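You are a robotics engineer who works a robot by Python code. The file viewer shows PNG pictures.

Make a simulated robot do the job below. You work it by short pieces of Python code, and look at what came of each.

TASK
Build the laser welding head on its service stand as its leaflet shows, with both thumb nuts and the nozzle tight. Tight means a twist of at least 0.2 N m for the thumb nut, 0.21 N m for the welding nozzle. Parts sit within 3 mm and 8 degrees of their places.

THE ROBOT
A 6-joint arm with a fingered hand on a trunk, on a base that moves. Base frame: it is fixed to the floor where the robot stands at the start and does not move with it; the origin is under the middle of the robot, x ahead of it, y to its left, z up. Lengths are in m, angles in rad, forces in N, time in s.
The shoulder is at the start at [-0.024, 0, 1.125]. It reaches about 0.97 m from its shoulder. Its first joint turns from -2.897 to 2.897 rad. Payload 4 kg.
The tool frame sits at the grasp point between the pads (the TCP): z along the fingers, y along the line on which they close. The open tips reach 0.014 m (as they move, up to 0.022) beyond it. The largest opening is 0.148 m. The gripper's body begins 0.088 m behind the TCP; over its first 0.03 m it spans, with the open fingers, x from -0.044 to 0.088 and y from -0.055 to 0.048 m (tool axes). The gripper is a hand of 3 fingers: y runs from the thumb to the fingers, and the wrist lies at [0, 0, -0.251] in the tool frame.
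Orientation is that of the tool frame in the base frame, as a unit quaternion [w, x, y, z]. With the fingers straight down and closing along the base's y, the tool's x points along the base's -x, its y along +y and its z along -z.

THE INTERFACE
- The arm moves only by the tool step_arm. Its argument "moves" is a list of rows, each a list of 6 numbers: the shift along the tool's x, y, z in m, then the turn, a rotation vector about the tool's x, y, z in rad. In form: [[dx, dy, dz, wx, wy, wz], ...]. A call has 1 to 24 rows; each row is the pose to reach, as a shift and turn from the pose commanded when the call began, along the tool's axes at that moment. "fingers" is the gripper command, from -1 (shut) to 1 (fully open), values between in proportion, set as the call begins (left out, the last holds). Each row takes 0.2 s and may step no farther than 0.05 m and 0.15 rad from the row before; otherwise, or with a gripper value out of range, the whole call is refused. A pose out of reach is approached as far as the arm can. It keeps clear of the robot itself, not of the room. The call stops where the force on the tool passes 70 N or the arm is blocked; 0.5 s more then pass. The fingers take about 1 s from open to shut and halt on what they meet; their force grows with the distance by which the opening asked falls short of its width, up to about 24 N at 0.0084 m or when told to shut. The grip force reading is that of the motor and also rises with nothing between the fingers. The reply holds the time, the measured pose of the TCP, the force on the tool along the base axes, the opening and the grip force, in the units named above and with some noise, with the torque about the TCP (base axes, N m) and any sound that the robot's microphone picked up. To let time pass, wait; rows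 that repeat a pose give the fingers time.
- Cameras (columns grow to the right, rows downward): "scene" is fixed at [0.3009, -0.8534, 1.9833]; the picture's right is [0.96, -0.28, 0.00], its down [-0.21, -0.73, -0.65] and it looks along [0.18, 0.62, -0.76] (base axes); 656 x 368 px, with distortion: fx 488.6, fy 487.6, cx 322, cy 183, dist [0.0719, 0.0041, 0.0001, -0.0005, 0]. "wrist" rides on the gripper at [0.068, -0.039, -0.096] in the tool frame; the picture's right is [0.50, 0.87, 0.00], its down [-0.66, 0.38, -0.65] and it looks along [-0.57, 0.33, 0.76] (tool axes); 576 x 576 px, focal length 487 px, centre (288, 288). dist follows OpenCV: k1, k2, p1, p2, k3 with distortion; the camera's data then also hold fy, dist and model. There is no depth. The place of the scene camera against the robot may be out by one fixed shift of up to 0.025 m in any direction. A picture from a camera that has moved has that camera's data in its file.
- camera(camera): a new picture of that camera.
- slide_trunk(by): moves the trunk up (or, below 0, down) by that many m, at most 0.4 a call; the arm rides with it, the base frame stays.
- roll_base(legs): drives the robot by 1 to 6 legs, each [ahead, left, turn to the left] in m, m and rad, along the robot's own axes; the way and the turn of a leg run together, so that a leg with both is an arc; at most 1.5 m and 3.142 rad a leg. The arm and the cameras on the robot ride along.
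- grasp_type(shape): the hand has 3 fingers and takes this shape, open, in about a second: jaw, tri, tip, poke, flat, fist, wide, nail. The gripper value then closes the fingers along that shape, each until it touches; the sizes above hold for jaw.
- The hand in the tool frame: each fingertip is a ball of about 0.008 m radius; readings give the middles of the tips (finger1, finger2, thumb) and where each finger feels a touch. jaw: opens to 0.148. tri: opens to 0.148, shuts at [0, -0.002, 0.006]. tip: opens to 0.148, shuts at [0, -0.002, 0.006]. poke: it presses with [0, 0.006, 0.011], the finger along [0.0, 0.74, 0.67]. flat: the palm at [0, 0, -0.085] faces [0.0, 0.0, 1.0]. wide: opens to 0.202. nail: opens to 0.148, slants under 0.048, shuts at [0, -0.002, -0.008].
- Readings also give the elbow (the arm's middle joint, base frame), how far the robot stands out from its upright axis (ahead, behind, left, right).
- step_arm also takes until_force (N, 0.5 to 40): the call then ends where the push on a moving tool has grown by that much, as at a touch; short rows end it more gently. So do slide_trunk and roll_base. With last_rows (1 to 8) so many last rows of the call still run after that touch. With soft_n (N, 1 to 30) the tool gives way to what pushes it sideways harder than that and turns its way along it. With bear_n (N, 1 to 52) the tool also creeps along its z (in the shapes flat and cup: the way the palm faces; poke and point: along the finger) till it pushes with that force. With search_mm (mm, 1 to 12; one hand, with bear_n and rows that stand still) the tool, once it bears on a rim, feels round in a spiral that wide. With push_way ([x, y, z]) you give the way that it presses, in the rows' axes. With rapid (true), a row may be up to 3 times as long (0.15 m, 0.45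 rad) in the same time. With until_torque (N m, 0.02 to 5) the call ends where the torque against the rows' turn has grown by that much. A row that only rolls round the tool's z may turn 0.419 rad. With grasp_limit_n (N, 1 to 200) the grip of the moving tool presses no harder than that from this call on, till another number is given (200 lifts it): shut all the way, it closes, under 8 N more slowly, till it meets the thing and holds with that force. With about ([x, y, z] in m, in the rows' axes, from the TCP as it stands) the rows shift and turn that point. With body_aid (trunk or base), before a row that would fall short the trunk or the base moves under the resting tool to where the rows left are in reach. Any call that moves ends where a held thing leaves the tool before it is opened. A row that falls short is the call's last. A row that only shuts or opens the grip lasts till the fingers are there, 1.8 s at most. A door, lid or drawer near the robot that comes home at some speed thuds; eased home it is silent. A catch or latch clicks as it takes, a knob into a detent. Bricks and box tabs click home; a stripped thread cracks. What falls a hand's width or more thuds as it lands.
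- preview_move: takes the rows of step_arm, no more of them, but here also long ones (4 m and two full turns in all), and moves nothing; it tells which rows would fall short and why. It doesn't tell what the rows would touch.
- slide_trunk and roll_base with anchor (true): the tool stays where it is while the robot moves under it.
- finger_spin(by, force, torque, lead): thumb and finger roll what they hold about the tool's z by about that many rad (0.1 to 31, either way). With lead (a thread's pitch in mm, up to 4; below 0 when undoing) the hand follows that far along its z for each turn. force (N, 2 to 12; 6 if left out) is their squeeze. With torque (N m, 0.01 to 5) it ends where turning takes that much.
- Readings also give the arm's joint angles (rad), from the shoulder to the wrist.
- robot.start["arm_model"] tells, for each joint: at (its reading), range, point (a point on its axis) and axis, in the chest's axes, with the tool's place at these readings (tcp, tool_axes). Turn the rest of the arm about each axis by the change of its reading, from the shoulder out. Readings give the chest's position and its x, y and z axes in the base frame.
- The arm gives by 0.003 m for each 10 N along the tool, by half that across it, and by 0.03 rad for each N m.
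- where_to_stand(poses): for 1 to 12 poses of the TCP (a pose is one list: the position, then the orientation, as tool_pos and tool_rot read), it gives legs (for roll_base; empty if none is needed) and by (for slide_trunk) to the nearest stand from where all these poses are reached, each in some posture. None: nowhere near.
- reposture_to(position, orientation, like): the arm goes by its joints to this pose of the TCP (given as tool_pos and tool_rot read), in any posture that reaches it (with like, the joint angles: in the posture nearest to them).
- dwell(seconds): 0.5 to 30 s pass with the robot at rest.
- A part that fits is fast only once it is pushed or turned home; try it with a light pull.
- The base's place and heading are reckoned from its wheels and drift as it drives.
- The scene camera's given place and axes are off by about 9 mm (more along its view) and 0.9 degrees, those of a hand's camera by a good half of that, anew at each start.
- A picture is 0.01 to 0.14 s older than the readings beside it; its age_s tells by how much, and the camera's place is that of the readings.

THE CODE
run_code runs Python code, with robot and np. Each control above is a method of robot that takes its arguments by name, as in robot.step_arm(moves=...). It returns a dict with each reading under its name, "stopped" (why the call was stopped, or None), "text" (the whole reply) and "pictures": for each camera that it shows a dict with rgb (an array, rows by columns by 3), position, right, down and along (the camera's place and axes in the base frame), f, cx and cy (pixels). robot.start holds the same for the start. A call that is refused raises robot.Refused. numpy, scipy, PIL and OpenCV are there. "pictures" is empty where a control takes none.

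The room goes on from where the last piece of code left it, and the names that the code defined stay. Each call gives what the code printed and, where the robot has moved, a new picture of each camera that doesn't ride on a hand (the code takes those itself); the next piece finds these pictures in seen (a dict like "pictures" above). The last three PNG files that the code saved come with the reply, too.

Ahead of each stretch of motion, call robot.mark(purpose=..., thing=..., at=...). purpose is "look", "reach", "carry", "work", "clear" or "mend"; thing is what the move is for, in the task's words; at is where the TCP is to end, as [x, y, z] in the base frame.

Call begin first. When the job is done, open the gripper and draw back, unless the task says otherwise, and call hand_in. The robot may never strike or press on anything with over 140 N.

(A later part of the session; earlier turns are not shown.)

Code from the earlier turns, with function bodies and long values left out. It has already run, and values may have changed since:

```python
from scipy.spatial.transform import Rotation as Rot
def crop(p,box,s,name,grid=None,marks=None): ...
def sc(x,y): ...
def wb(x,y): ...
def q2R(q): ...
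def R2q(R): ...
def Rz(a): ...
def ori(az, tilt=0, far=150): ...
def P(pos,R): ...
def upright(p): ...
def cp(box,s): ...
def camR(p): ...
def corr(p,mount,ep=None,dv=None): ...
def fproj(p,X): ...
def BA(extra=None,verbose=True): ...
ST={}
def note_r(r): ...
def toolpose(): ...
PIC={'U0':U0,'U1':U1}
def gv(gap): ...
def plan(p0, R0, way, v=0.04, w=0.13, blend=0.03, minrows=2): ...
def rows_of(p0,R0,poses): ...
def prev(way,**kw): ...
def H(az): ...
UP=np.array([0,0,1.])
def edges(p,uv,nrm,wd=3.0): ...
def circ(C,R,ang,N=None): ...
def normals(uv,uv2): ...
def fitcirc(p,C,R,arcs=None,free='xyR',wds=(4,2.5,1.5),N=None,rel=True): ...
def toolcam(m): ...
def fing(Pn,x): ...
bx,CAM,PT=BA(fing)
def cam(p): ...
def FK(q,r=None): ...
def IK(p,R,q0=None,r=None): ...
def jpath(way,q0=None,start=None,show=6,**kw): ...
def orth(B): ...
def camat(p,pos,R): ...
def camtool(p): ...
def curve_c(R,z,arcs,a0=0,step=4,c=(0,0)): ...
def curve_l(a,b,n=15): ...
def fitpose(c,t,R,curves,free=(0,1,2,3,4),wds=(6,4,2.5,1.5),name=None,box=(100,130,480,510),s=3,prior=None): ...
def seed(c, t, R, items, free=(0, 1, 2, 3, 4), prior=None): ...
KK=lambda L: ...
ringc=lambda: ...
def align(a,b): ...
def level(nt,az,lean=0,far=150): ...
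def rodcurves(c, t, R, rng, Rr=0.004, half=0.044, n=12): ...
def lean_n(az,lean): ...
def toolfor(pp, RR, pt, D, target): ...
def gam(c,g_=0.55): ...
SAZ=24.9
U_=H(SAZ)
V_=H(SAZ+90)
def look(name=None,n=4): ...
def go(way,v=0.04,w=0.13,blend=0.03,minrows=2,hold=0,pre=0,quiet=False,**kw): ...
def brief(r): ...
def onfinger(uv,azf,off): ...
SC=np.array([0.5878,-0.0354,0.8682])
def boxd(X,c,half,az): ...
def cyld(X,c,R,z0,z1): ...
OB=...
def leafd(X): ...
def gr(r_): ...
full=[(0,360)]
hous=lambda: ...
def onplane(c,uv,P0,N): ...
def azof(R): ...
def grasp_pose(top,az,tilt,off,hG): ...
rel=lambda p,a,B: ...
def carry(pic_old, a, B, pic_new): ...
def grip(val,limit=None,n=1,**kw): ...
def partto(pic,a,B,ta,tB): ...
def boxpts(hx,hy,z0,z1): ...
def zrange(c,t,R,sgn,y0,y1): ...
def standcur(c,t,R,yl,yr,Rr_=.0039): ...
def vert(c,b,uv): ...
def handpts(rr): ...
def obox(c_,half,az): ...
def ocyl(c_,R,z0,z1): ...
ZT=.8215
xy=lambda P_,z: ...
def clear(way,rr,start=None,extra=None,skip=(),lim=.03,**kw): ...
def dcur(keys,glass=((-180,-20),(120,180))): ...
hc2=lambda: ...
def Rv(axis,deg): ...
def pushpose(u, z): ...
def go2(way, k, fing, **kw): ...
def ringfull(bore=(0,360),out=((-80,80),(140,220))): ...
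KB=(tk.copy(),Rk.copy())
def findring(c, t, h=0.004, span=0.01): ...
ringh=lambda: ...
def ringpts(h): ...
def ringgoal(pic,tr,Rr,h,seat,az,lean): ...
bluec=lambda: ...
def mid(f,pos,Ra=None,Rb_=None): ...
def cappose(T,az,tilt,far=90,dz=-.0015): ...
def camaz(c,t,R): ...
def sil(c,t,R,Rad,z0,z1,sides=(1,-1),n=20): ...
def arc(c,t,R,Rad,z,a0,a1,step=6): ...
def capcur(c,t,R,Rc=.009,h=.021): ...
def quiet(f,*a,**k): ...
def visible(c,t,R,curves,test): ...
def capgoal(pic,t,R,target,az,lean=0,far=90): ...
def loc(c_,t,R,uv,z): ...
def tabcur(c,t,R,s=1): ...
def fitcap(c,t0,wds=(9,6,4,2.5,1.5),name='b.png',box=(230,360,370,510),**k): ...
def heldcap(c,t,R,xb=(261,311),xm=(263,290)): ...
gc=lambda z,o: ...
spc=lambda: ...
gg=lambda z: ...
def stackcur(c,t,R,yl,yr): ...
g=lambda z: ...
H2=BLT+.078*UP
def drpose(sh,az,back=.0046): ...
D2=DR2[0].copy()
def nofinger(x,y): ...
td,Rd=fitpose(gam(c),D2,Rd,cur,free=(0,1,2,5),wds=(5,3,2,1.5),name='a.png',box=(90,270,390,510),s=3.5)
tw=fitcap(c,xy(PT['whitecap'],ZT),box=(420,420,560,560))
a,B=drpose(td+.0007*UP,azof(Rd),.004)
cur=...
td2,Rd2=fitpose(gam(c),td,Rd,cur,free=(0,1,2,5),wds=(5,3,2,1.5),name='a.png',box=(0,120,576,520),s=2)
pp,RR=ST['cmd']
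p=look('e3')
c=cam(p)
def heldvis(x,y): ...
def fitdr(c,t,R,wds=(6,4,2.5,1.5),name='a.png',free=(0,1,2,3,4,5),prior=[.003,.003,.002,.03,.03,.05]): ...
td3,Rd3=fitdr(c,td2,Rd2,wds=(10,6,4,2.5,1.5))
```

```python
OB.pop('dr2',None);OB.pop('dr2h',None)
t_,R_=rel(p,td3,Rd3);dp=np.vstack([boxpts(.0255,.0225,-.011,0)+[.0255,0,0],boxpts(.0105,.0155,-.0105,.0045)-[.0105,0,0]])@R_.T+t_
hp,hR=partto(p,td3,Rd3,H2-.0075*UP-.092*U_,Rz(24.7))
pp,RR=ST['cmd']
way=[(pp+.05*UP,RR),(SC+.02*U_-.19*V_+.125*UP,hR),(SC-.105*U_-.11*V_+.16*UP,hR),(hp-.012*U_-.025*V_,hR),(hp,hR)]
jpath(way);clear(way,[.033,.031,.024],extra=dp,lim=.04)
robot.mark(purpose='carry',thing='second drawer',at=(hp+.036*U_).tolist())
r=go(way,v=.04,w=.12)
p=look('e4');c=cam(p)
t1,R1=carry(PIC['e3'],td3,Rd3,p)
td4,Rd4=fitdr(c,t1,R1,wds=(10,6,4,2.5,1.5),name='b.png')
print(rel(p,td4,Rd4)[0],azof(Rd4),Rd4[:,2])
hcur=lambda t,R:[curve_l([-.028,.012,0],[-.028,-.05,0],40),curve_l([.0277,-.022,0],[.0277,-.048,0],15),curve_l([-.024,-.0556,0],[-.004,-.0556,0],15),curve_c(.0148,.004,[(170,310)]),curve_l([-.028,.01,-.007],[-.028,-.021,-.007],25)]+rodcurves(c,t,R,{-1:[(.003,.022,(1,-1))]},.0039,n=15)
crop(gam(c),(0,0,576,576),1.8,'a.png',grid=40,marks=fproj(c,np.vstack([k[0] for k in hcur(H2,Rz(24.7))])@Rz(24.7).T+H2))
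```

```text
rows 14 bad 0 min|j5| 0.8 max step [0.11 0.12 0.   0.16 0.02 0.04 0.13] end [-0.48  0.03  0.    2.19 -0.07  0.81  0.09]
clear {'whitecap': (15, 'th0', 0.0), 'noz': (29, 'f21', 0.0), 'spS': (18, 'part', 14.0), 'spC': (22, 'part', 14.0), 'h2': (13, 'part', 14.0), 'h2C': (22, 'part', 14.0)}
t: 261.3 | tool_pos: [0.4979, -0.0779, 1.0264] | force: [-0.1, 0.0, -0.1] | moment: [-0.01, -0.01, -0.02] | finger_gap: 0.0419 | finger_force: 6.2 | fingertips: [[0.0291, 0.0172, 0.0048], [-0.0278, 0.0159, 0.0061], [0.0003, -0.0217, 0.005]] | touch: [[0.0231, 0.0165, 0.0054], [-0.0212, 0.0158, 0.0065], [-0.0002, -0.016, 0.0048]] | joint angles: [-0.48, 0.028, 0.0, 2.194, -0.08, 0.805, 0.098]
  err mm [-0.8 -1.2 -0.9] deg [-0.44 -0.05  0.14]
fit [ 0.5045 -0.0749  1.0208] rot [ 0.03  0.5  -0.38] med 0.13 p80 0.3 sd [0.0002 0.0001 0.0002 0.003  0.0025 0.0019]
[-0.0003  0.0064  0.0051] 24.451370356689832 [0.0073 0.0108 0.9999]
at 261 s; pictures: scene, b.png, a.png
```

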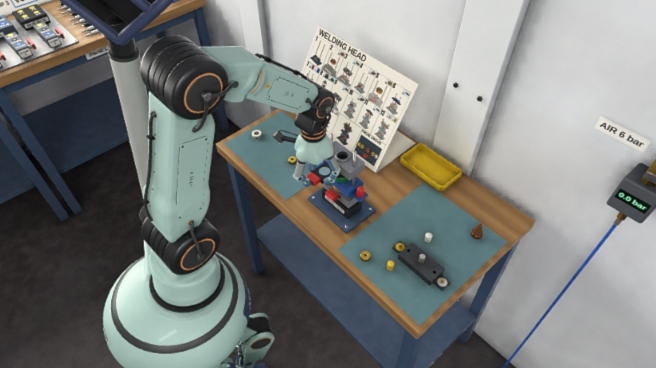

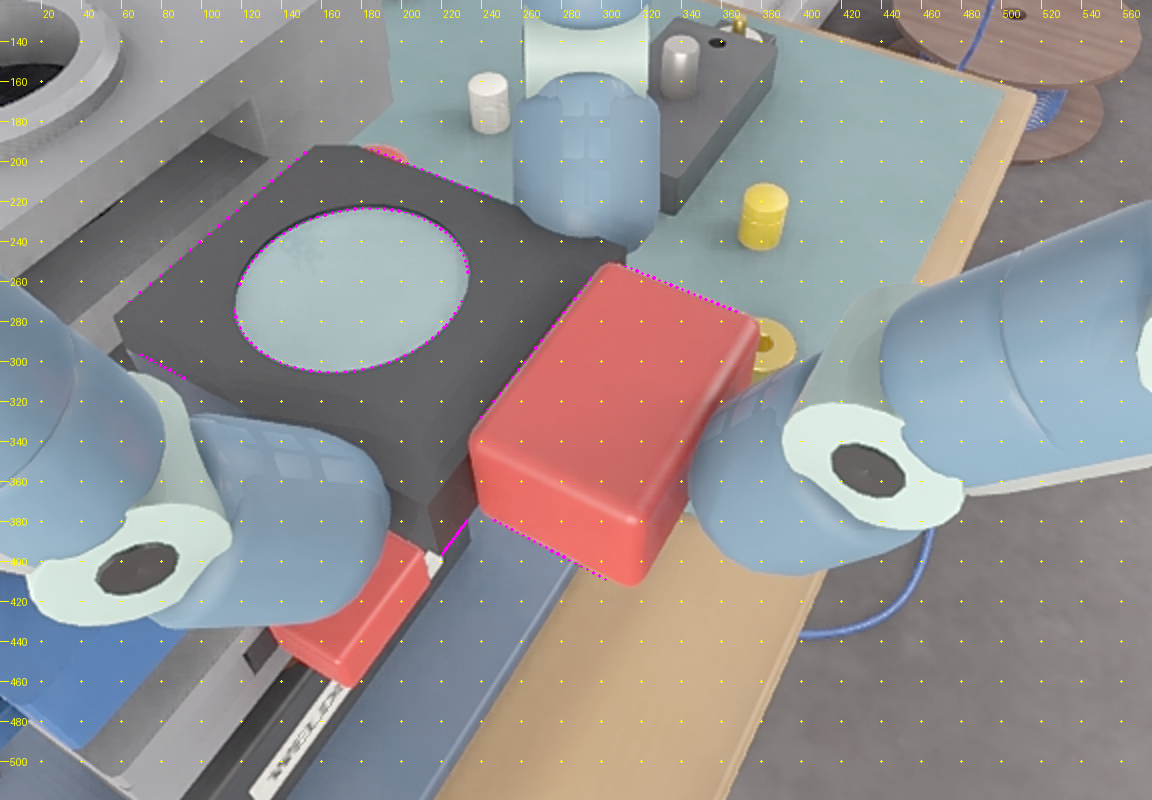

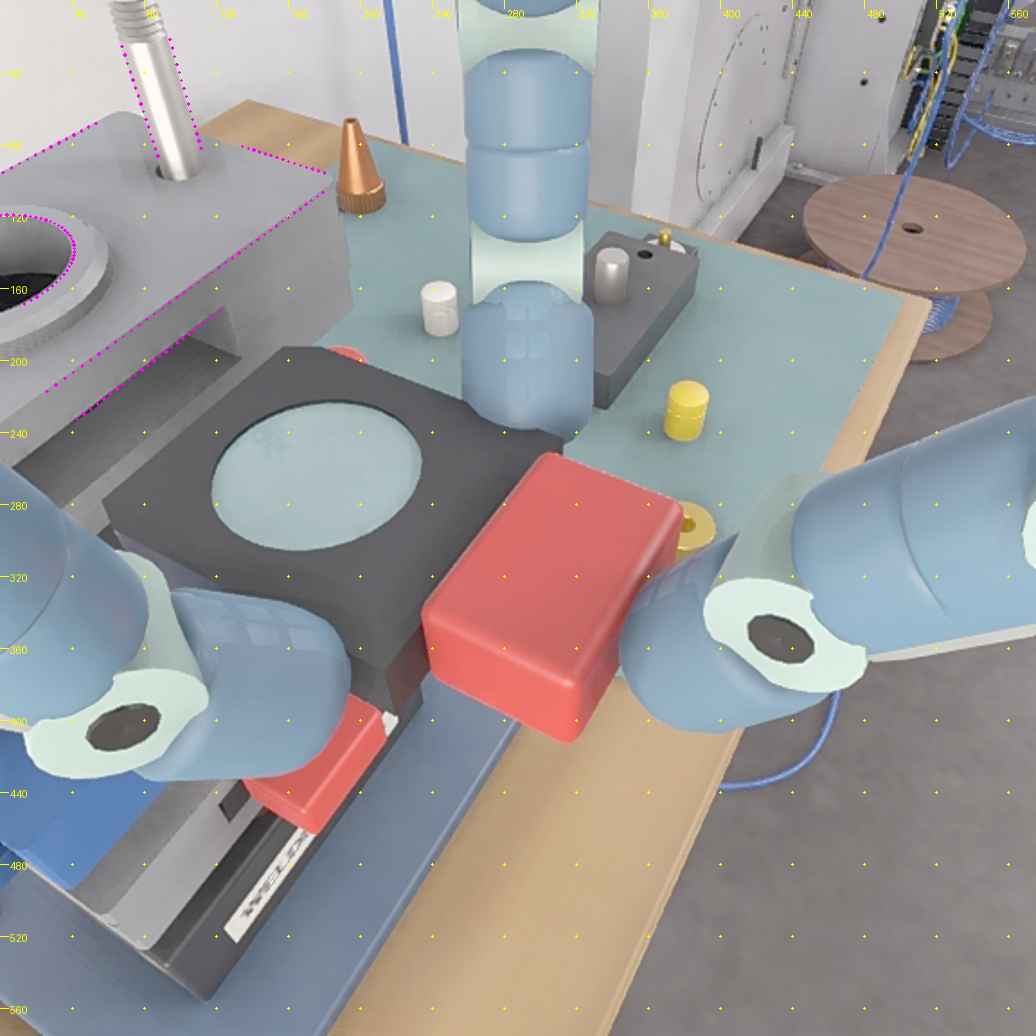

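```python
Hc,Rc=fitpose(gam(c),H2,Rz(24.7),hcur(H2,Rz(24.7)),free=(0,1,2,5),wds=(4,2.5,1.5),name='a.png',box=(0,0,240,300),s=3.6)
print(Hc-H2,azof(Rc))
print('nose in housing',(Rc.T@(td4+Rd4@[.051,0,0]-Hc)*1000).round(2),'shoulder',(Rc.T@(td4-Hc)*1000).round(2))
K=cp((0,0,576,576),1.8)
for q in[(222,310),(241,357),(203,340)]: print((Rc.T@(onplane(c,K(*q),Hc-.028*Rc[:,0],Rc[:,0])-Hc)*1000).round(1))
print('rod',[ (Rc.T@(onplane(c,K(*q),Hc,UP)-Hc)*1000).round(1) for q in[(157,172),(182,181)]])
```

```text
fit [ 0.5879 -0.035   1.0295] rot [ 0.   0.  -0.1] med 0.14 p80 0.29 sd [0.0002 0.0001 0.0001 0.002 ]
[0.0001 0.0004 0.0001] 24.604272203268906
nose in housing [-41.36  -1.64  -9.34] shoulder [-92.36  -1.51  -8.77]
[-28.  -21.5  -7.4]
[-28.  -22.4 -18.2]
[-28. -16. -10.]
rod [array([  2.8, -40.3,   0. ]), array([ -3.5, -40.3,   0. ])]
at 261 s; pictures: a.png
```

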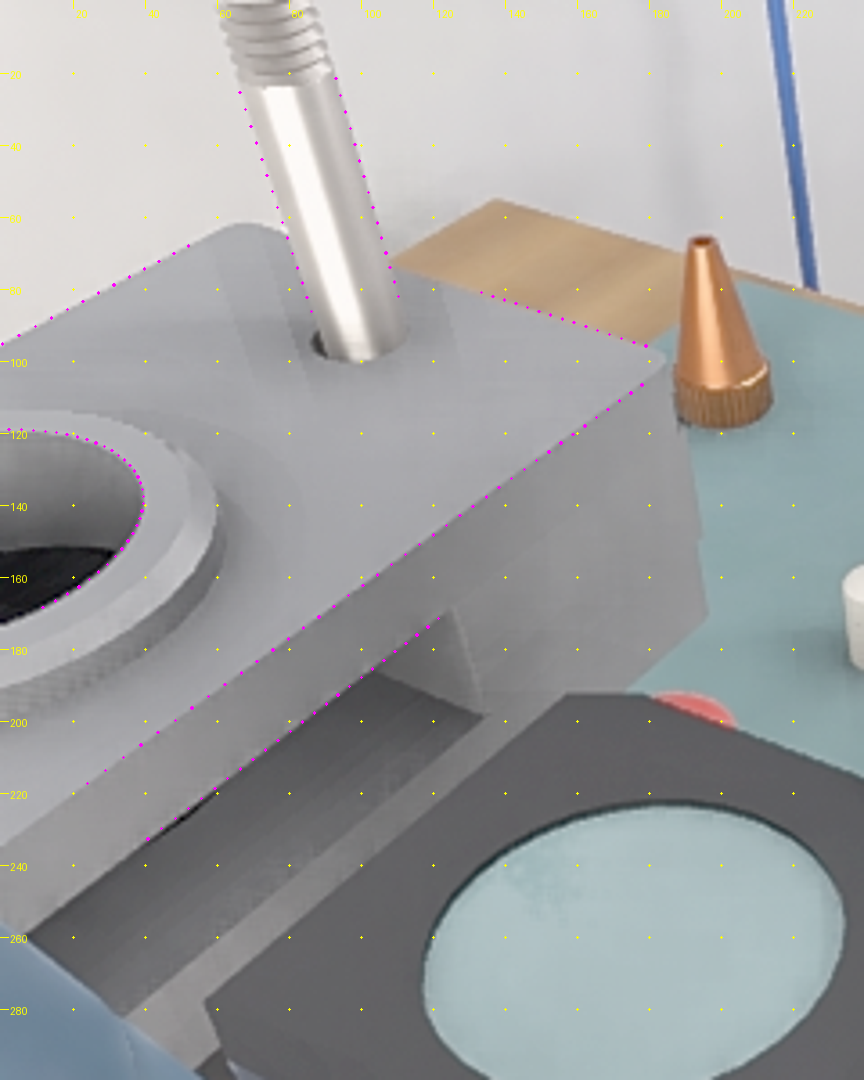

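```python
Rgo=Rc@Rot.from_euler('y',-.2,degrees=True).as_matrix()
g=lambda d:partto(p,td4,Rd4,Hc+Rc@[-.028-.051+d,0,-.0076],Rgo)
clear([g(-.004),g(.025)],[.033,.031,.022])
r=go([g(-.008),g(-.004)],v=.005,blend=.002)
r=go([g(.025)],v=.005,until_force=3)
p=look('e5');c=cam(p)
crop(gam(c),(0,0,576,576),1.8,'a.png',grid=40)
```

```text
clear {'rodL': (18, 'f11', 2.0), 'rodR': (19, 'f21', 2.0), 'spS': (22, 'f20', 2.0), 'spC': (25, 'f20', 2.0), 'h2': (2, 'f10', 2.0), 'h2C': (21, 'f20', 2.0)}
t: 262.2 | tool_pos: [0.507, -0.0716, 1.0271] | force: [-0.4, -0.3, -0.5] | moment: [0.01, 0.02, -0.01] | finger_gap: 0.0418 | finger_force: 6.3 | fingertips: [[0.0291, 0.0169, 0.0064], [-0.0278, 0.0159, 0.0061], [0.0003, -0.0217, 0.005]] | touch: [[0.0233, 0.0172, 0.0059], [-0.0219, 0.0158, 0.0063], [-0.0005, -0.0158, 0.0048]] | joint angles: [-0.473, 0.042, 0.0, 2.169, -0.063, 0.805, 0.079]
  err mm [0.6 0.1 0.2] deg [ 0.15  0.47 -0.11]
t: 264.1 | tool_pos: [0.532, -0.0595, 1.0261] | force: [-0.4, -0.9, -1.5] | moment: [-0.04, 0.02, 0.01] | finger_gap: 0.0414 | finger_force: 5.8 | fingertips: [[0.0276, 0.0171, 0.0062], [-0.0278, 0.0159, 0.0061], [-0.0005, -0.023, 0.0047]] | touch: [[0.0237, 0.0168, 0.004], [-0.0221, 0.0165, 0.0058], [0.0009, -0.0165, 0.0049]] | joint angles: [-0.473, 0.103, 0.0, 2.087, -0.063, 0.817, 0.077]
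  err mm [-0.2  0.3 -0.3] deg [ 0.35 -0.09 -0.18]
at 264 s; pictures: scene, a.png
```

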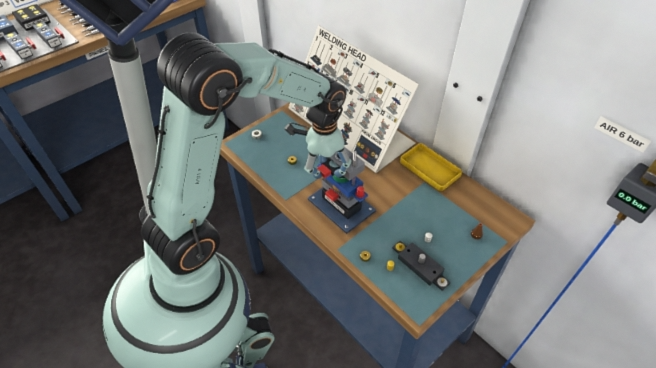

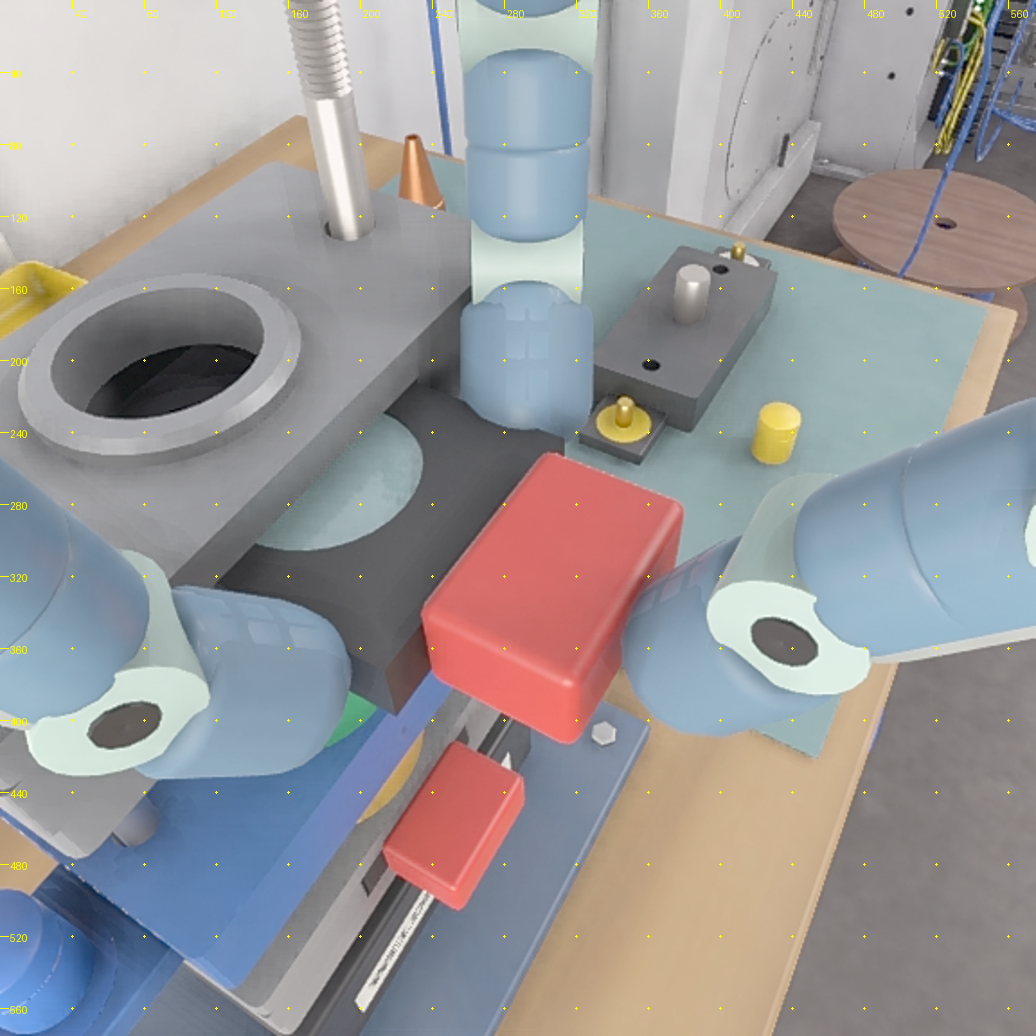

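```python
Rpush=ori(24.7,15,90)
def pushpose(u,z):
    G=xy(Hc+u*H(24.7),z-.005*np.sin(np.radians(15)));return G-.006*Rpush[:,2],Rpush
zp=Hc[2]-.0058
robot.mark(purpose='work',thing='second drawer',at=pushpose(-.0606,zp)[0].tolist())
r=grip(gr(.0365),limit=200)
pp,RR=ST['cmd']
r=go([(pp-.012*U_+.001*UP,mid(.25,pp,RR,Rpush)[1]),pushpose(-.098,zp)],v=.016,w=.09,blend=.006)
p=look('e6');c=cam(p)
crop(gam(c),(0,0,576,576),1.5,'b.png',grid=40)
r=go([pushpose(-.056,zp)],v=.005,pre=2,fingers=gr(.009),until_force=7)
p=look('e7');c=cam(p)
print(Rz(24.7).T@(camtool(p)[0]+.006*camtool(p)[1][:,2]-Hc))
crop(gam(c),(0,0,576,576),1.8,'a.png',grid=40)
```

```text
t: 265.2 | tool_pos: [0.532, -0.0593, 1.0264] | force: [-0.8, -0.4, 0.1] | mean force: [0.13, -0.2, -0.23] | moment: [-0.02, -0.01, 0.0] | finger_gap: 0.0576 | finger_force: 0.1 | fingertips: [[0.0318, 0.0186, 0.0052], [-0.0322, 0.0186, 0.0059], [0.0002, -0.0358, 0.0066]] | joint angles: [-0.473, 0.103, 0.0, 2.089, -0.061, 0.815, 0.077]
t: 266.4 | tool_pos: [0.4982, -0.0755, 1.0294] | force: [0.5, -0.5, 0.3] | moment: [-0.02, -0.01, 0.02] | finger_gap: 0.0576 | finger_force: 0.1 | fingertips: [[0.0318, 0.0186, 0.0052], [-0.0322, 0.0186, 0.0059], [0.0002, -0.0358, 0.0066]] | joint angles: [-0.499, -0.112, 0.0, 2.393, -0.173, 0.487, 0.195]
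  err mm [1.4 0.9 0.8] deg [-0.07 -0.17  0.  ]
t: 271.6 | tool_pos: [0.5321, -0.0605, 1.0289] | force: [-3.6, -0.4, -0.2] | moment: [0.02, -0.03, -0.03] | finger_gap: 0.0 | finger_force: 23.9 | fingertips: [[0.0056, 0.0023, 0.006], [-0.0039, 0.0018, 0.0062], [-0.0007, -0.0073, 0.0042]] | joint angles: [-0.49, -0.021, 0.0, 2.285, -0.159, 0.506, 0.173] | stopped in row 12: the force on the tool changed by as much as was asked; the commanded pose now lies on the row's line, as far along as the tool got
  err mm [-3.2 -1.3 -0.2] deg [-0.19  0.05 -0.  ]
[-0.0596  0.0007 -0.0079]
at 272 s; pictures: scene, b.png, a.png
```

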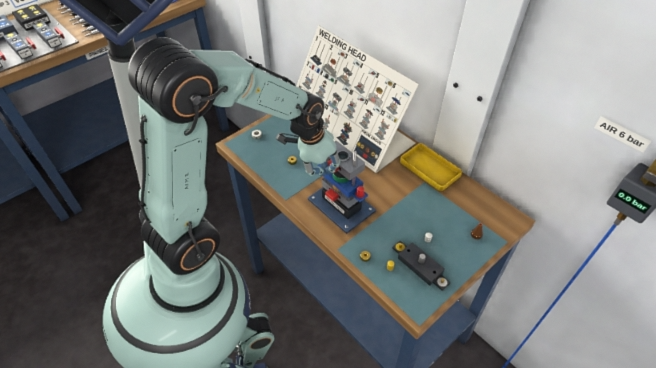

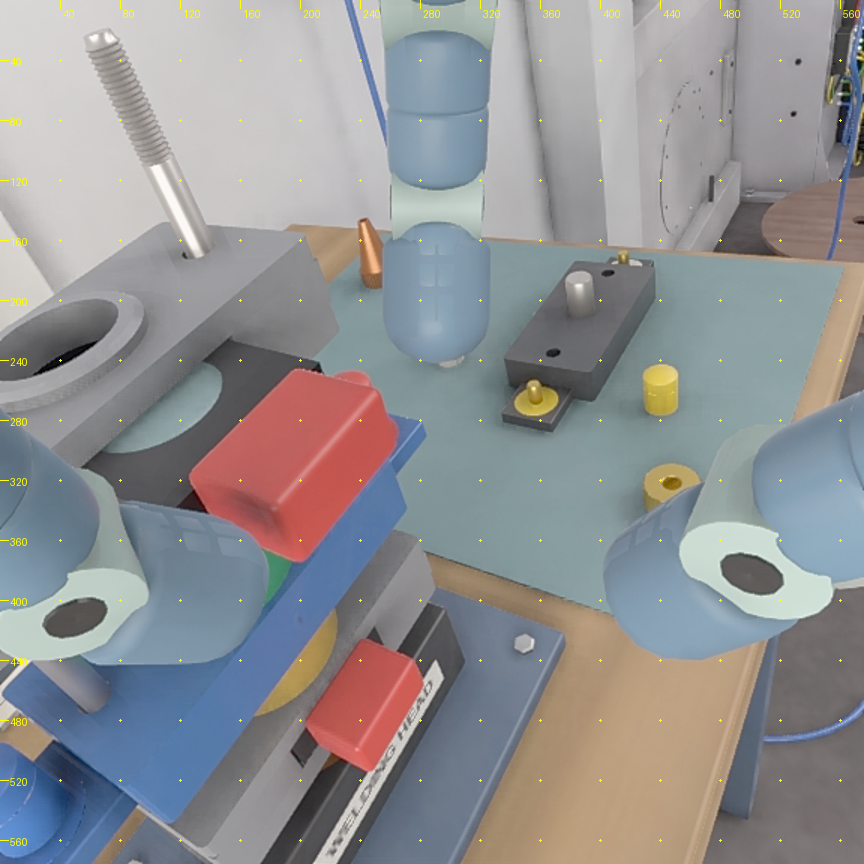

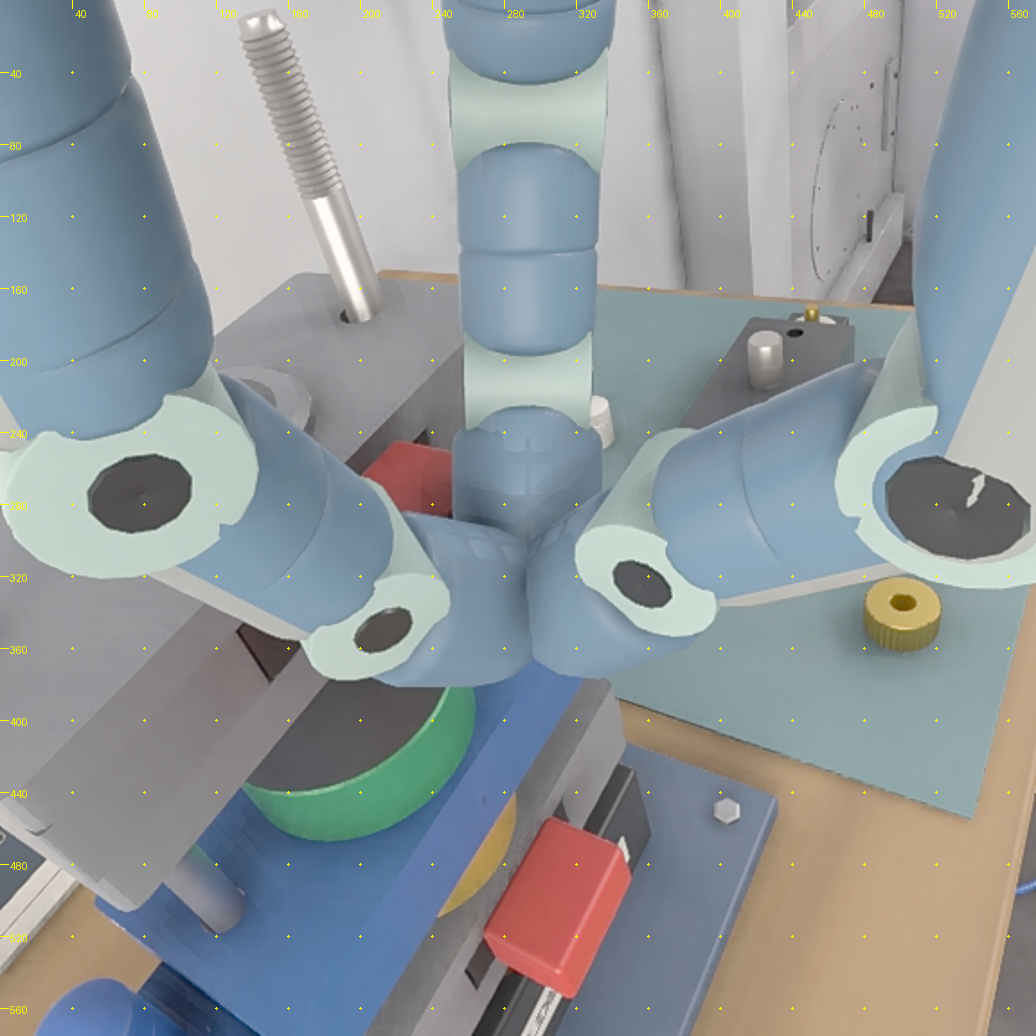

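```python
OB['dr2S']=obox(H2-.0385*U_-.0105*UP,(.0105,.0155,.0075),SAZ)
p0,R0=ST['cmd']
KT=KB[0].copy()
a,B=grasp_pose(KT,24.8,0,0,.014);hv=a+.045*UP-.012*U_
w1=[(p0-.035*U_-.004*V_+.004*UP,R0)]
w2=[(p0-.045*U_-.10*V_,ori(24.7-40,7,150)),(hv+.04*UP+.04*V_-.03*U_,ori(20,1,150)),(hv,B)]
jpath(w1+w2);clear(w1,.009);clear(w2,.026,start=w1[-1],lim=.04);clear([(a,B)],.026,start=(hv,B),lim=.04)
robot.mark(purpose='clear',thing='second drawer',at=w1[-1][0].tolist())
r=go(w1,v=.016)
pq=look('e8')
robot.mark(purpose='reach',thing='black block',at=a.tolist())
r=go(w2,v=.038,w=.13,fingers=gr(.026))
p=look('m1');c=cam(p)
crop(gam(cam(pq)),(0,0,576,576),1.6,'b.png',grid=40)
kbc=lambda:[curve_c(.0044,0,full,step=12,c=(0,.044)),curve_c(.0044,0,full,step=12,c=(0,-.044)),curve_l([.0277,.05,0],[.0277,-.05,0],40),curve_l([-.0277,.05,0],[-.0277,-.05,0],40),curve_l([-.028,.05,-.022],[-.028,-.05,-.022],40),curve_l([-.024,.0556,0],[.024,.0556,0],20),curve_l([-.024,-.0556,0],[.024,-.0556,0],20)]
crop(gam(c),(0,0,576,576),1.8,'a.png',grid=40,marks=fproj(c,np.vstack([k[0] for k in kbc()])@KB[1].T+KT))
```

```text
rows 12 bad 0 min|j5| 0.5 max step [0.08 0.1  0.   0.12 0.04 0.06 0.24] end [ 0.11  0.6   0.    1.63  0.02  0.78 -1.61]
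clear {'spS': (27, 'f20', 0.0), 'spC': (30, 'f20', 0.0), 'h2': (14, 'f10', 0.0), 'h2C': (24, 'f20', 0.0), 'dr2S': (-5, 'f10', 0.0)}
clear {'stud': (31, 'f20', 12.0), 'dr2S': (23, 'f10', 0.0)}
clear {'ycap': (39, 'f10', 2.0), 'stud': (7, 'f20', 1.5), 'kb': (5, 'f10', 2.0)}
t: 272.8 | tool_pos: [0.5029, -0.0783, 1.0314] | force: [-0.2, 0.5, 0.4] | moment: [0.04, -0.03, 0.0] | finger_gap: 0.0 | finger_force: 24.2 | fingertips: [[0.0051, 0.002, 0.0059], [-0.0039, 0.0018, 0.0062], [-0.0002, -0.0059, 0.005]] | joint angles: [-0.482, -0.112, 0.0, 2.382, -0.155, 0.496, 0.162]
  err mm [ 1.6 -0.7 -0.1] deg [ 0.12 -0.09  0.04]
t: 275.6 | tool_pos: [0.7126, -0.2958, 0.9072] | force: [0.4, -0.2, 0.2] | moment: [-0.02, 0.0, 0.0] | finger_gap: 0.0363 | finger_force: 0.0 | fingertips: [[0.0211, 0.0133, 0.0056], [-0.0231, 0.0125, 0.0059], [0.0003, -0.0265, 0.0058]] | joint angles: [0.108, 0.604, 0.0, 1.628, 0.023, 0.785, -1.607]
  err mm [-1.   1.7 -0.8] deg [0.06 0.66 0.09]
at 276 s; pictures: scene, b.png, a.png
```

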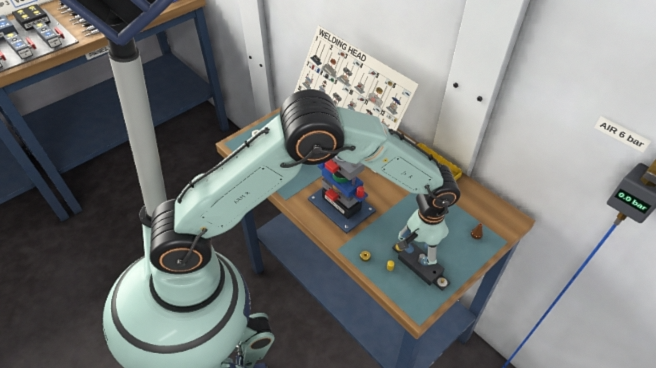

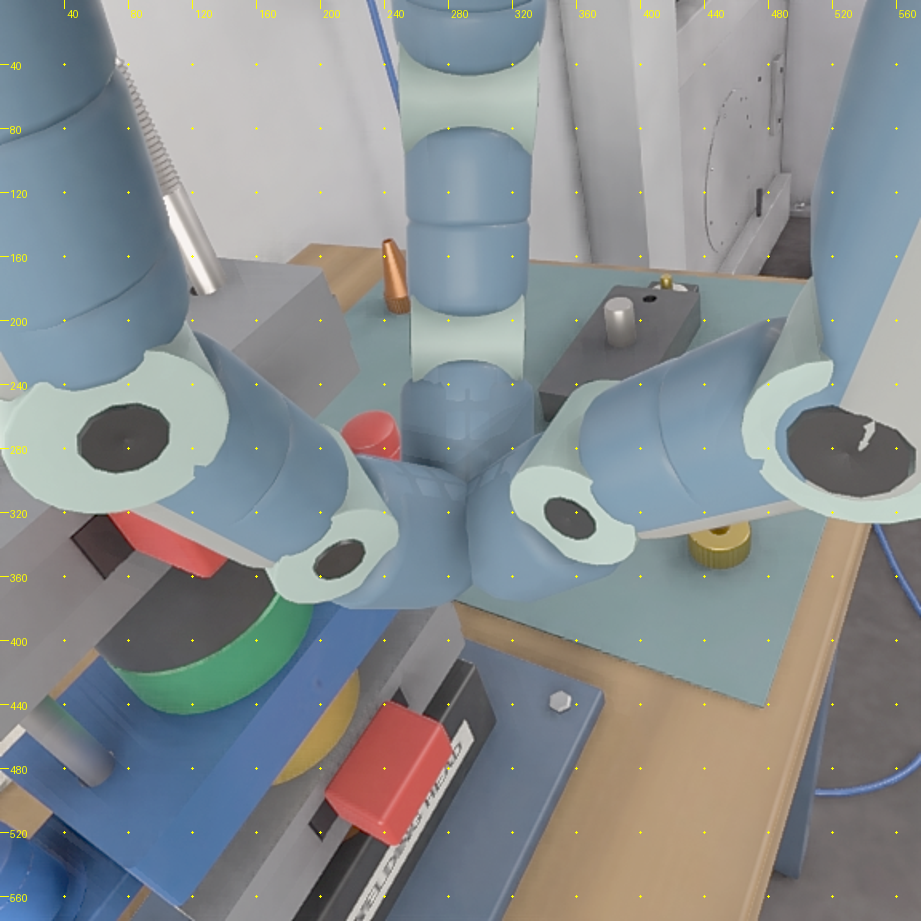

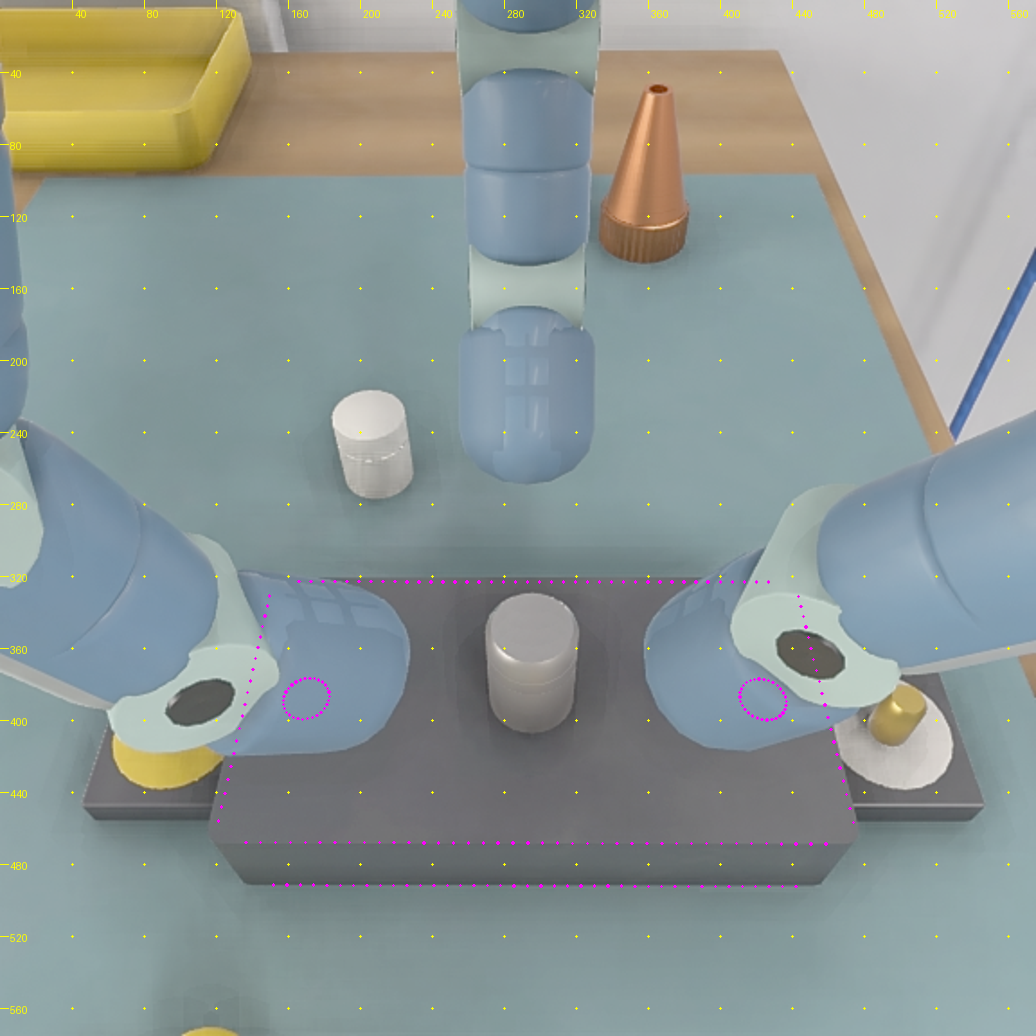

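```python
kbn=lambda:[curve_l([-.0277,.05,-.0003],[-.0277,-.05,-.0003],40),curve_l([-.028,.05,-.0218],[-.028,-.05,-.0218],40),curve_l([-.025,.0558,0],[-.012,.0558,0],12),curve_l([-.025,-.0558,0],[-.008,-.0558,0],12),curve_l([-.0158,.060,-.0218],[-.0158,.083,-.0218],12),curve_l([-.0158,-.060,-.0218],[-.0158,-.083,-.0218],12)]
tk,Rk=fitpose(gam(c),KT,KB[1],kbn()+[curve_l([.0277,.02,0],[.0277,-.025,0],30)],free=(0,1,2,5),wds=(4,2.5,1.5))
print(tk-KT,azof(Rk))
crop(gam(c),(250,315,340,420),9,'a.png',grid=10,marks=np.vstack([fproj(c,circ(tk+z*UP,R_,np.radians(np.arange(0,360,12)))) for z,R_ in((0,.007),(.024,.007))]))
crop(gam(c),(315,35,405,155),8,'b.png',grid=10)
```

```text
fit [ 0.7236 -0.2926  0.8459] rot [0.   0.   0.08] med 0.08 p80 0.17 sd [0.     0.     0.0001 0.0005]
[-0.001   0.0001  0.0027] 24.878856902739596
at 276 s; pictures: a.png, b.png
```

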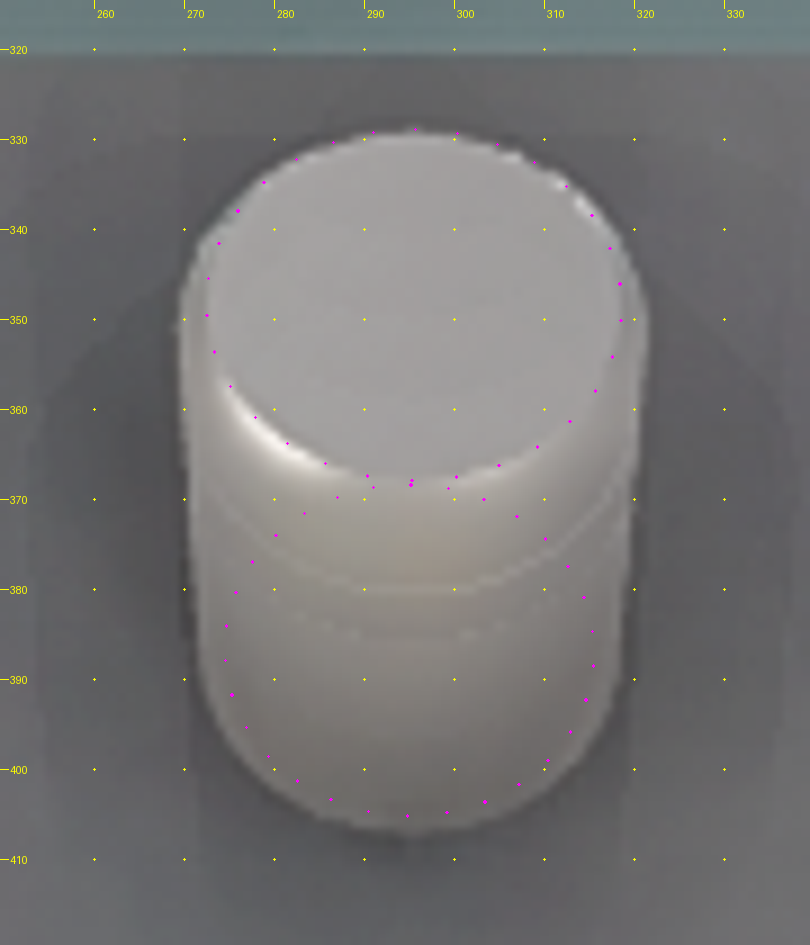

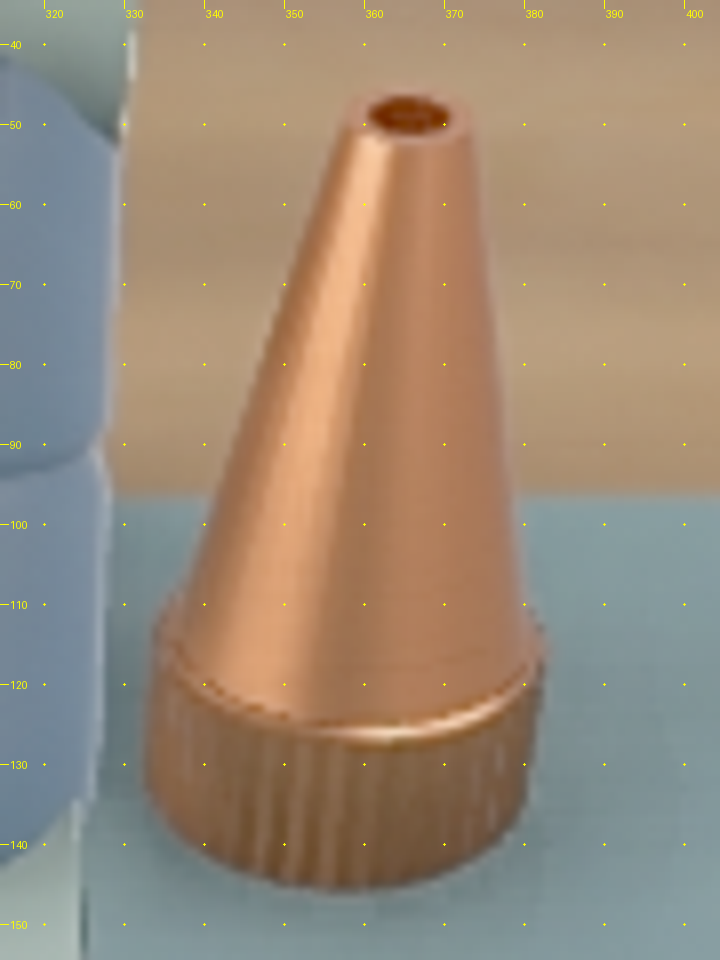

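```python
a,B=grasp_pose(tk,azof(Rk),0,0,.0138)
r=go([(a+.02*UP,B),(a,B)],v=.014,blend=.008)
p=look('m2');c=cam(p)
stc=lambda c,t,R:[curve_c(.007,.024,full,step=8)]+sil(c,t,R,.008,.003,.02)
tk2,Rk2=fitpose(gam(c),tk,Rk,kbn()[:3]+stc(c,tk,Rk),free=(0,1,2,5),wds=(5,4,2.5,1.5),name='a.png',box=(0,200,576,520),s=2)
print(rel(p,tk2+.0138*UP,Rk2)[0])
```

```text
t: 277.1 | tool_pos: [0.7246, -0.2908, 0.8652] | force: [-0.4, -0.3, 0.2] | moment: [0.03, -0.01, 0.0] | finger_gap: 0.0363 | finger_force: 0.2 | fingertips: [[0.0211, 0.0133, 0.0056], [-0.0231, 0.0125, 0.0059], [0.0003, -0.0265, 0.0058]] | joint angles: [0.096, 0.696, 0.0, 1.592, 0.019, 0.719, -1.593]
  err mm [ 1.6  1.3 -0.5] deg [-0.06 -0.05 -0.05]
fit [ 0.7246 -0.2916  0.8436] rot [ 0.  0. -0.] med 0.09 p80 0.22 sd [0.     0.     0.0001 0.0007]
[ 0.0007 -0.0001  0.0076]
at 277 s; pictures: scene, a.png
```

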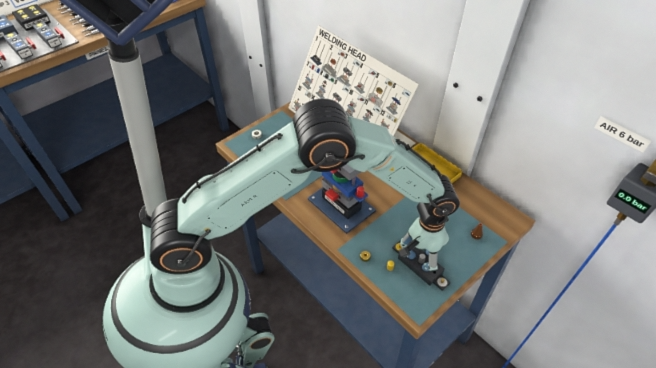

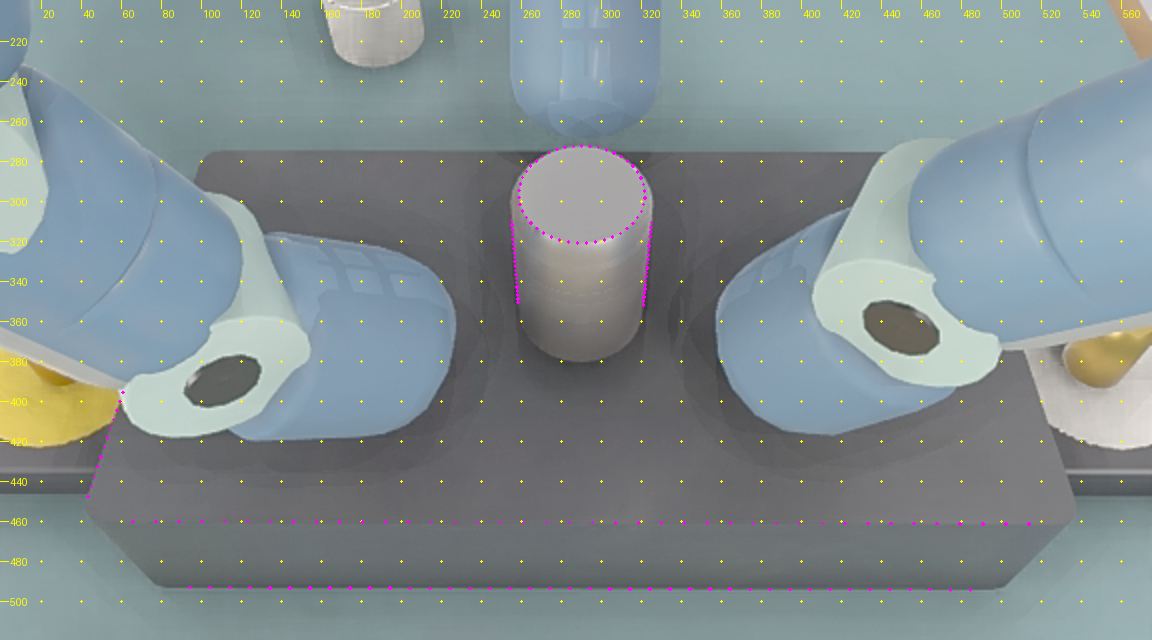

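```python
r=grip(-1,limit=200)
p3=look('m3')
pp,RR=ST['cmd']
robot.mark(purpose='carry',thing='black block',at=(H2+.043*UP).tolist())
r=go([(pp+.028*UP,RR)],v=.01)
p=look('m4');c=cam(p)
t1,R1=carry(PIC['m2'],tk2,Rk2,p)
kbh=lambda:[curve_l([-.0277,.05,-.0003],[-.0277,-.05,-.0003],40),curve_l([-.028,.05,-.0218],[-.028,-.05,-.0218],40),curve_l([-.025,.0558,0],[-.008,.0558,0],15),curve_l([-.025,-.0558,0],[-.008,-.0558,0],15),curve_l([-.0275,.0556,-.012],[-.0275,.0556,-.02],8),curve_l([-.0275,-.0556,-.012],[-.0275,-.0556,-.02],8),curve_c(.007,.024,full,step=8),curve_l([.0277,.015,0],[.0277,.03,0],10),curve_l([.0277,-.015,0],[.0277,-.025,0],10)]
tk4,Rk4=fitpose(gam(c),t1,R1,kbh()[:7],free=(0,1,2,3,4,5),wds=(10,6,4,2.5,1.5),name='a.png',box=(0,200,576,520),s=2)
print(rel(p,tk4,Rk4)[0],Rk4[:,2],azof(Rk4))
```

```text
t: 278.6 | tool_pos: [0.7252, -0.2913, 0.8641] | force: [2.0, 1.1, -0.6] | mean force: [0.18, -0.12, -0.01] | moment: [-0.04, -0.03, 0.02] | finger_gap: 0.0109 | finger_force: 16.7 | fingertips: [[0.0115, 0.0072, 0.0056], [-0.0099, 0.0056, 0.0061], [0.0002, -0.013, 0.0048]] | touch: [[0.0082, 0.0043, 0.0061], [-0.0063, 0.0029, 0.0068], [0.0009, -0.0075, 0.0047]] | joint angles: [0.096, 0.698, 0.0, 1.592, 0.019, 0.717, -1.593]
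t: 279.7 | tool_pos: [0.7245, -0.2905, 0.8934] | force: [-0.2, 0.6, -3.5] | moment: [0.02, -0.02, -0.03] | finger_gap: 0.0113 | finger_force: 23.7 | fingertips: [[0.0115, 0.0072, 0.0056], [-0.0099, 0.0056, 0.0061], [0.0002, -0.013, 0.0048]] | touch: [[0.0081, 0.0055, 0.0059], [-0.0058, 0.0034, 0.0058], [0.0009, -0.0081, 0.0054]] | joint angles: [0.098, 0.646, 0.0, 1.592, 0.017, 0.77, -1.592]
  err mm [ 0.3 -0.3  2.5] deg [ 0.09  0.15 -0.02]
fit [ 0.723  -0.2916  0.8736] rot [-0.54 -1.07 -1.22] med 0.11 p80 0.23 sd [0.     0.     0.0001 0.0013 0.0019 0.001 ]
[0.0008 0.     0.0203] [-0.0196  0.0008  0.9998] 23.728178101767437
at 280 s; pictures: scene, a.png
```

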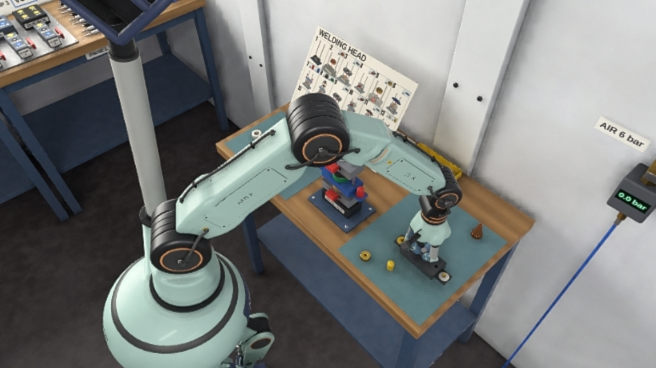

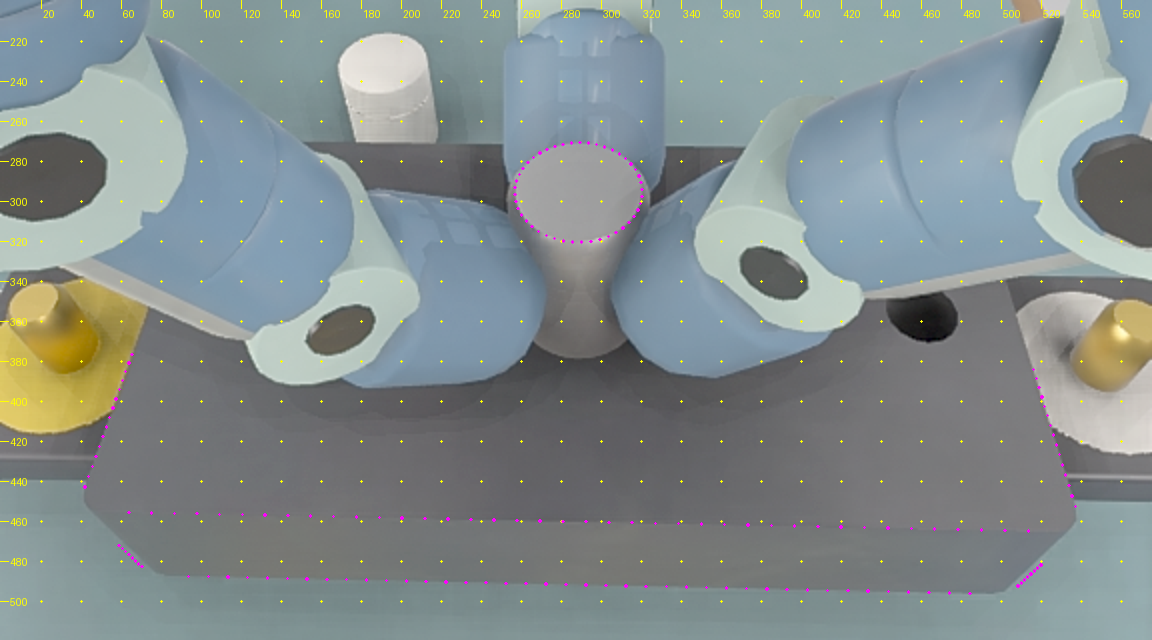

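```python
OB.pop('kb',None);OB.pop('stud',None)
kbh=lambda:[curve_l([-.0277,.05,-.0003],[-.0277,-.05,-.0003],40),curve_l([-.028,.05,-.0218],[-.028,-.05,-.0218],40),curve_l([-.025,.0558,0],[-.008,.0558,0],15),curve_l([-.025,-.0558,0],[-.008,-.0558,0],15),curve_c(.007,.024,full,step=8),curve_l([.0277,.015,0],[.0277,.034,0],12),curve_l([.0277,-.013,0],[.0277,-.022,0],8),curve_c(.0044,0,[(100,290)],step=12,c=(0,-.044)),curve_l([-.0158,.061,-.0218],[-.0158,.074,-.0218],10),curve_l([-.0158,-.063,-.0218],[-.0158,-.074,-.0218],10)]
tk4,Rk4=fitpose(gam(c),tk4,Rk4,kbh(),free=(0,1,2,3,4,5),wds=(3,2.5,1.5))
print(rel(p,tk4,Rk4)[0],Rk4[:,2],azof(Rk4))
t_,R_=rel(p,tk4,Rk4);bp=np.vstack([boxpts(.028,.056,-.022,0),boxpts(.016,.088,-.022,0)])@R_.T+t_
hp,hR=partto(p,tk4,Rk4,SC+UP*(.2113+.016+.022)-.07*U_,Rz(24.7))
pp,RR=ST['cmd']
way=[(pp+.035*UP,RR),(np.array([.64,-.23,1.07]),hR),(hp-.065*V_+.008*UP,hR),(hp,hR)]
jpath(way);clear(way,.0125,extra=bp,lim=.06)
r=go(way,v=.032,w=.1)
p=look('m5');c=cam(p)
t1,R1=carry(PIC['m4'],tk4,Rk4,p)
tk5,Rk5=fitpose(gam(c),t1,R1,kbh(),free=(0,1,2,3,4,5),wds=(6,4,2.5,1.5))
print(rel(p,tk5,Rk5)[0],Rk5[:,2],azof(Rk5))
crop(gam(c),(0,0,576,576),1.8,'a.png',grid=40,marks=np.vstack([fproj(c,SC+s*.044*V_+UP*z) for s in(1,-1) for z in np.linspace(0.16,.2113,6)]+[fproj(c,np.vstack([k[0] for k in kbh()])@Rk5.T+tk5)]))
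```

```text
fit [ 0.723  -0.2916  0.8736] rot [ 0.01 -0.    0.04] med 0.11 p80 0.27 sd [0.     0.     0.0001 0.0012 0.0014 0.0009]
[0.0008 0.     0.0204] [-0.0196  0.0006  0.9998] 23.766115262582897
rows 13 bad 0 min|j5| 0.77 max step [0.09 0.08 0.   0.05 0.01 0.05 0.1 ] end [-0.49 -0.04  0.    1.91 -0.06  1.17 -0.99]
clear {'rodL': (41, 'part', 13.0), 'rodR': (28, 'part', 9.25), 'whitecap': (42, 'part', 0.0), 'ycap': (29, 'part', 0.0), 'h2': (26, 'part', 7.5), 'h2C': (49, 'part', 8.5), 'dr2S': (48, 'part', 8.5)}
t: 283.3 | tool_pos: [0.5254, -0.0634, 1.1354] | force: [0.9, -0.4, -2.8] | moment: [0.0, 0.02, 0.0] | finger_gap: 0.0115 | finger_force: 23.9 | fingertips: [[0.0115, 0.0072, 0.0056], [-0.01, 0.0052, 0.0051], [0.0002, -0.013, 0.0048]] | touch: [[0.0078, 0.0048, 0.0061], [-0.0059, 0.0039, 0.0051], [0.0014, -0.0073, 0.0056]] | joint angles: [-0.496, -0.038, 0.0, 1.92, -0.066, 1.152, -0.979]
  err mm [-0.1  0.7 -2.6] deg [-0.13 -0.47 -0.13]
fit [ 0.5237 -0.0647  1.1146] rot [-0.35 -0.58 -1.86] med 0.13 p80 0.27 sd [0.     0.     0.0001 0.0012 0.0015 0.0008]
[0.0008 0.0001 0.0203] [-0.02    0.0038  0.9998] 22.71312574402471
at 283 s; pictures: scene, a.png
```

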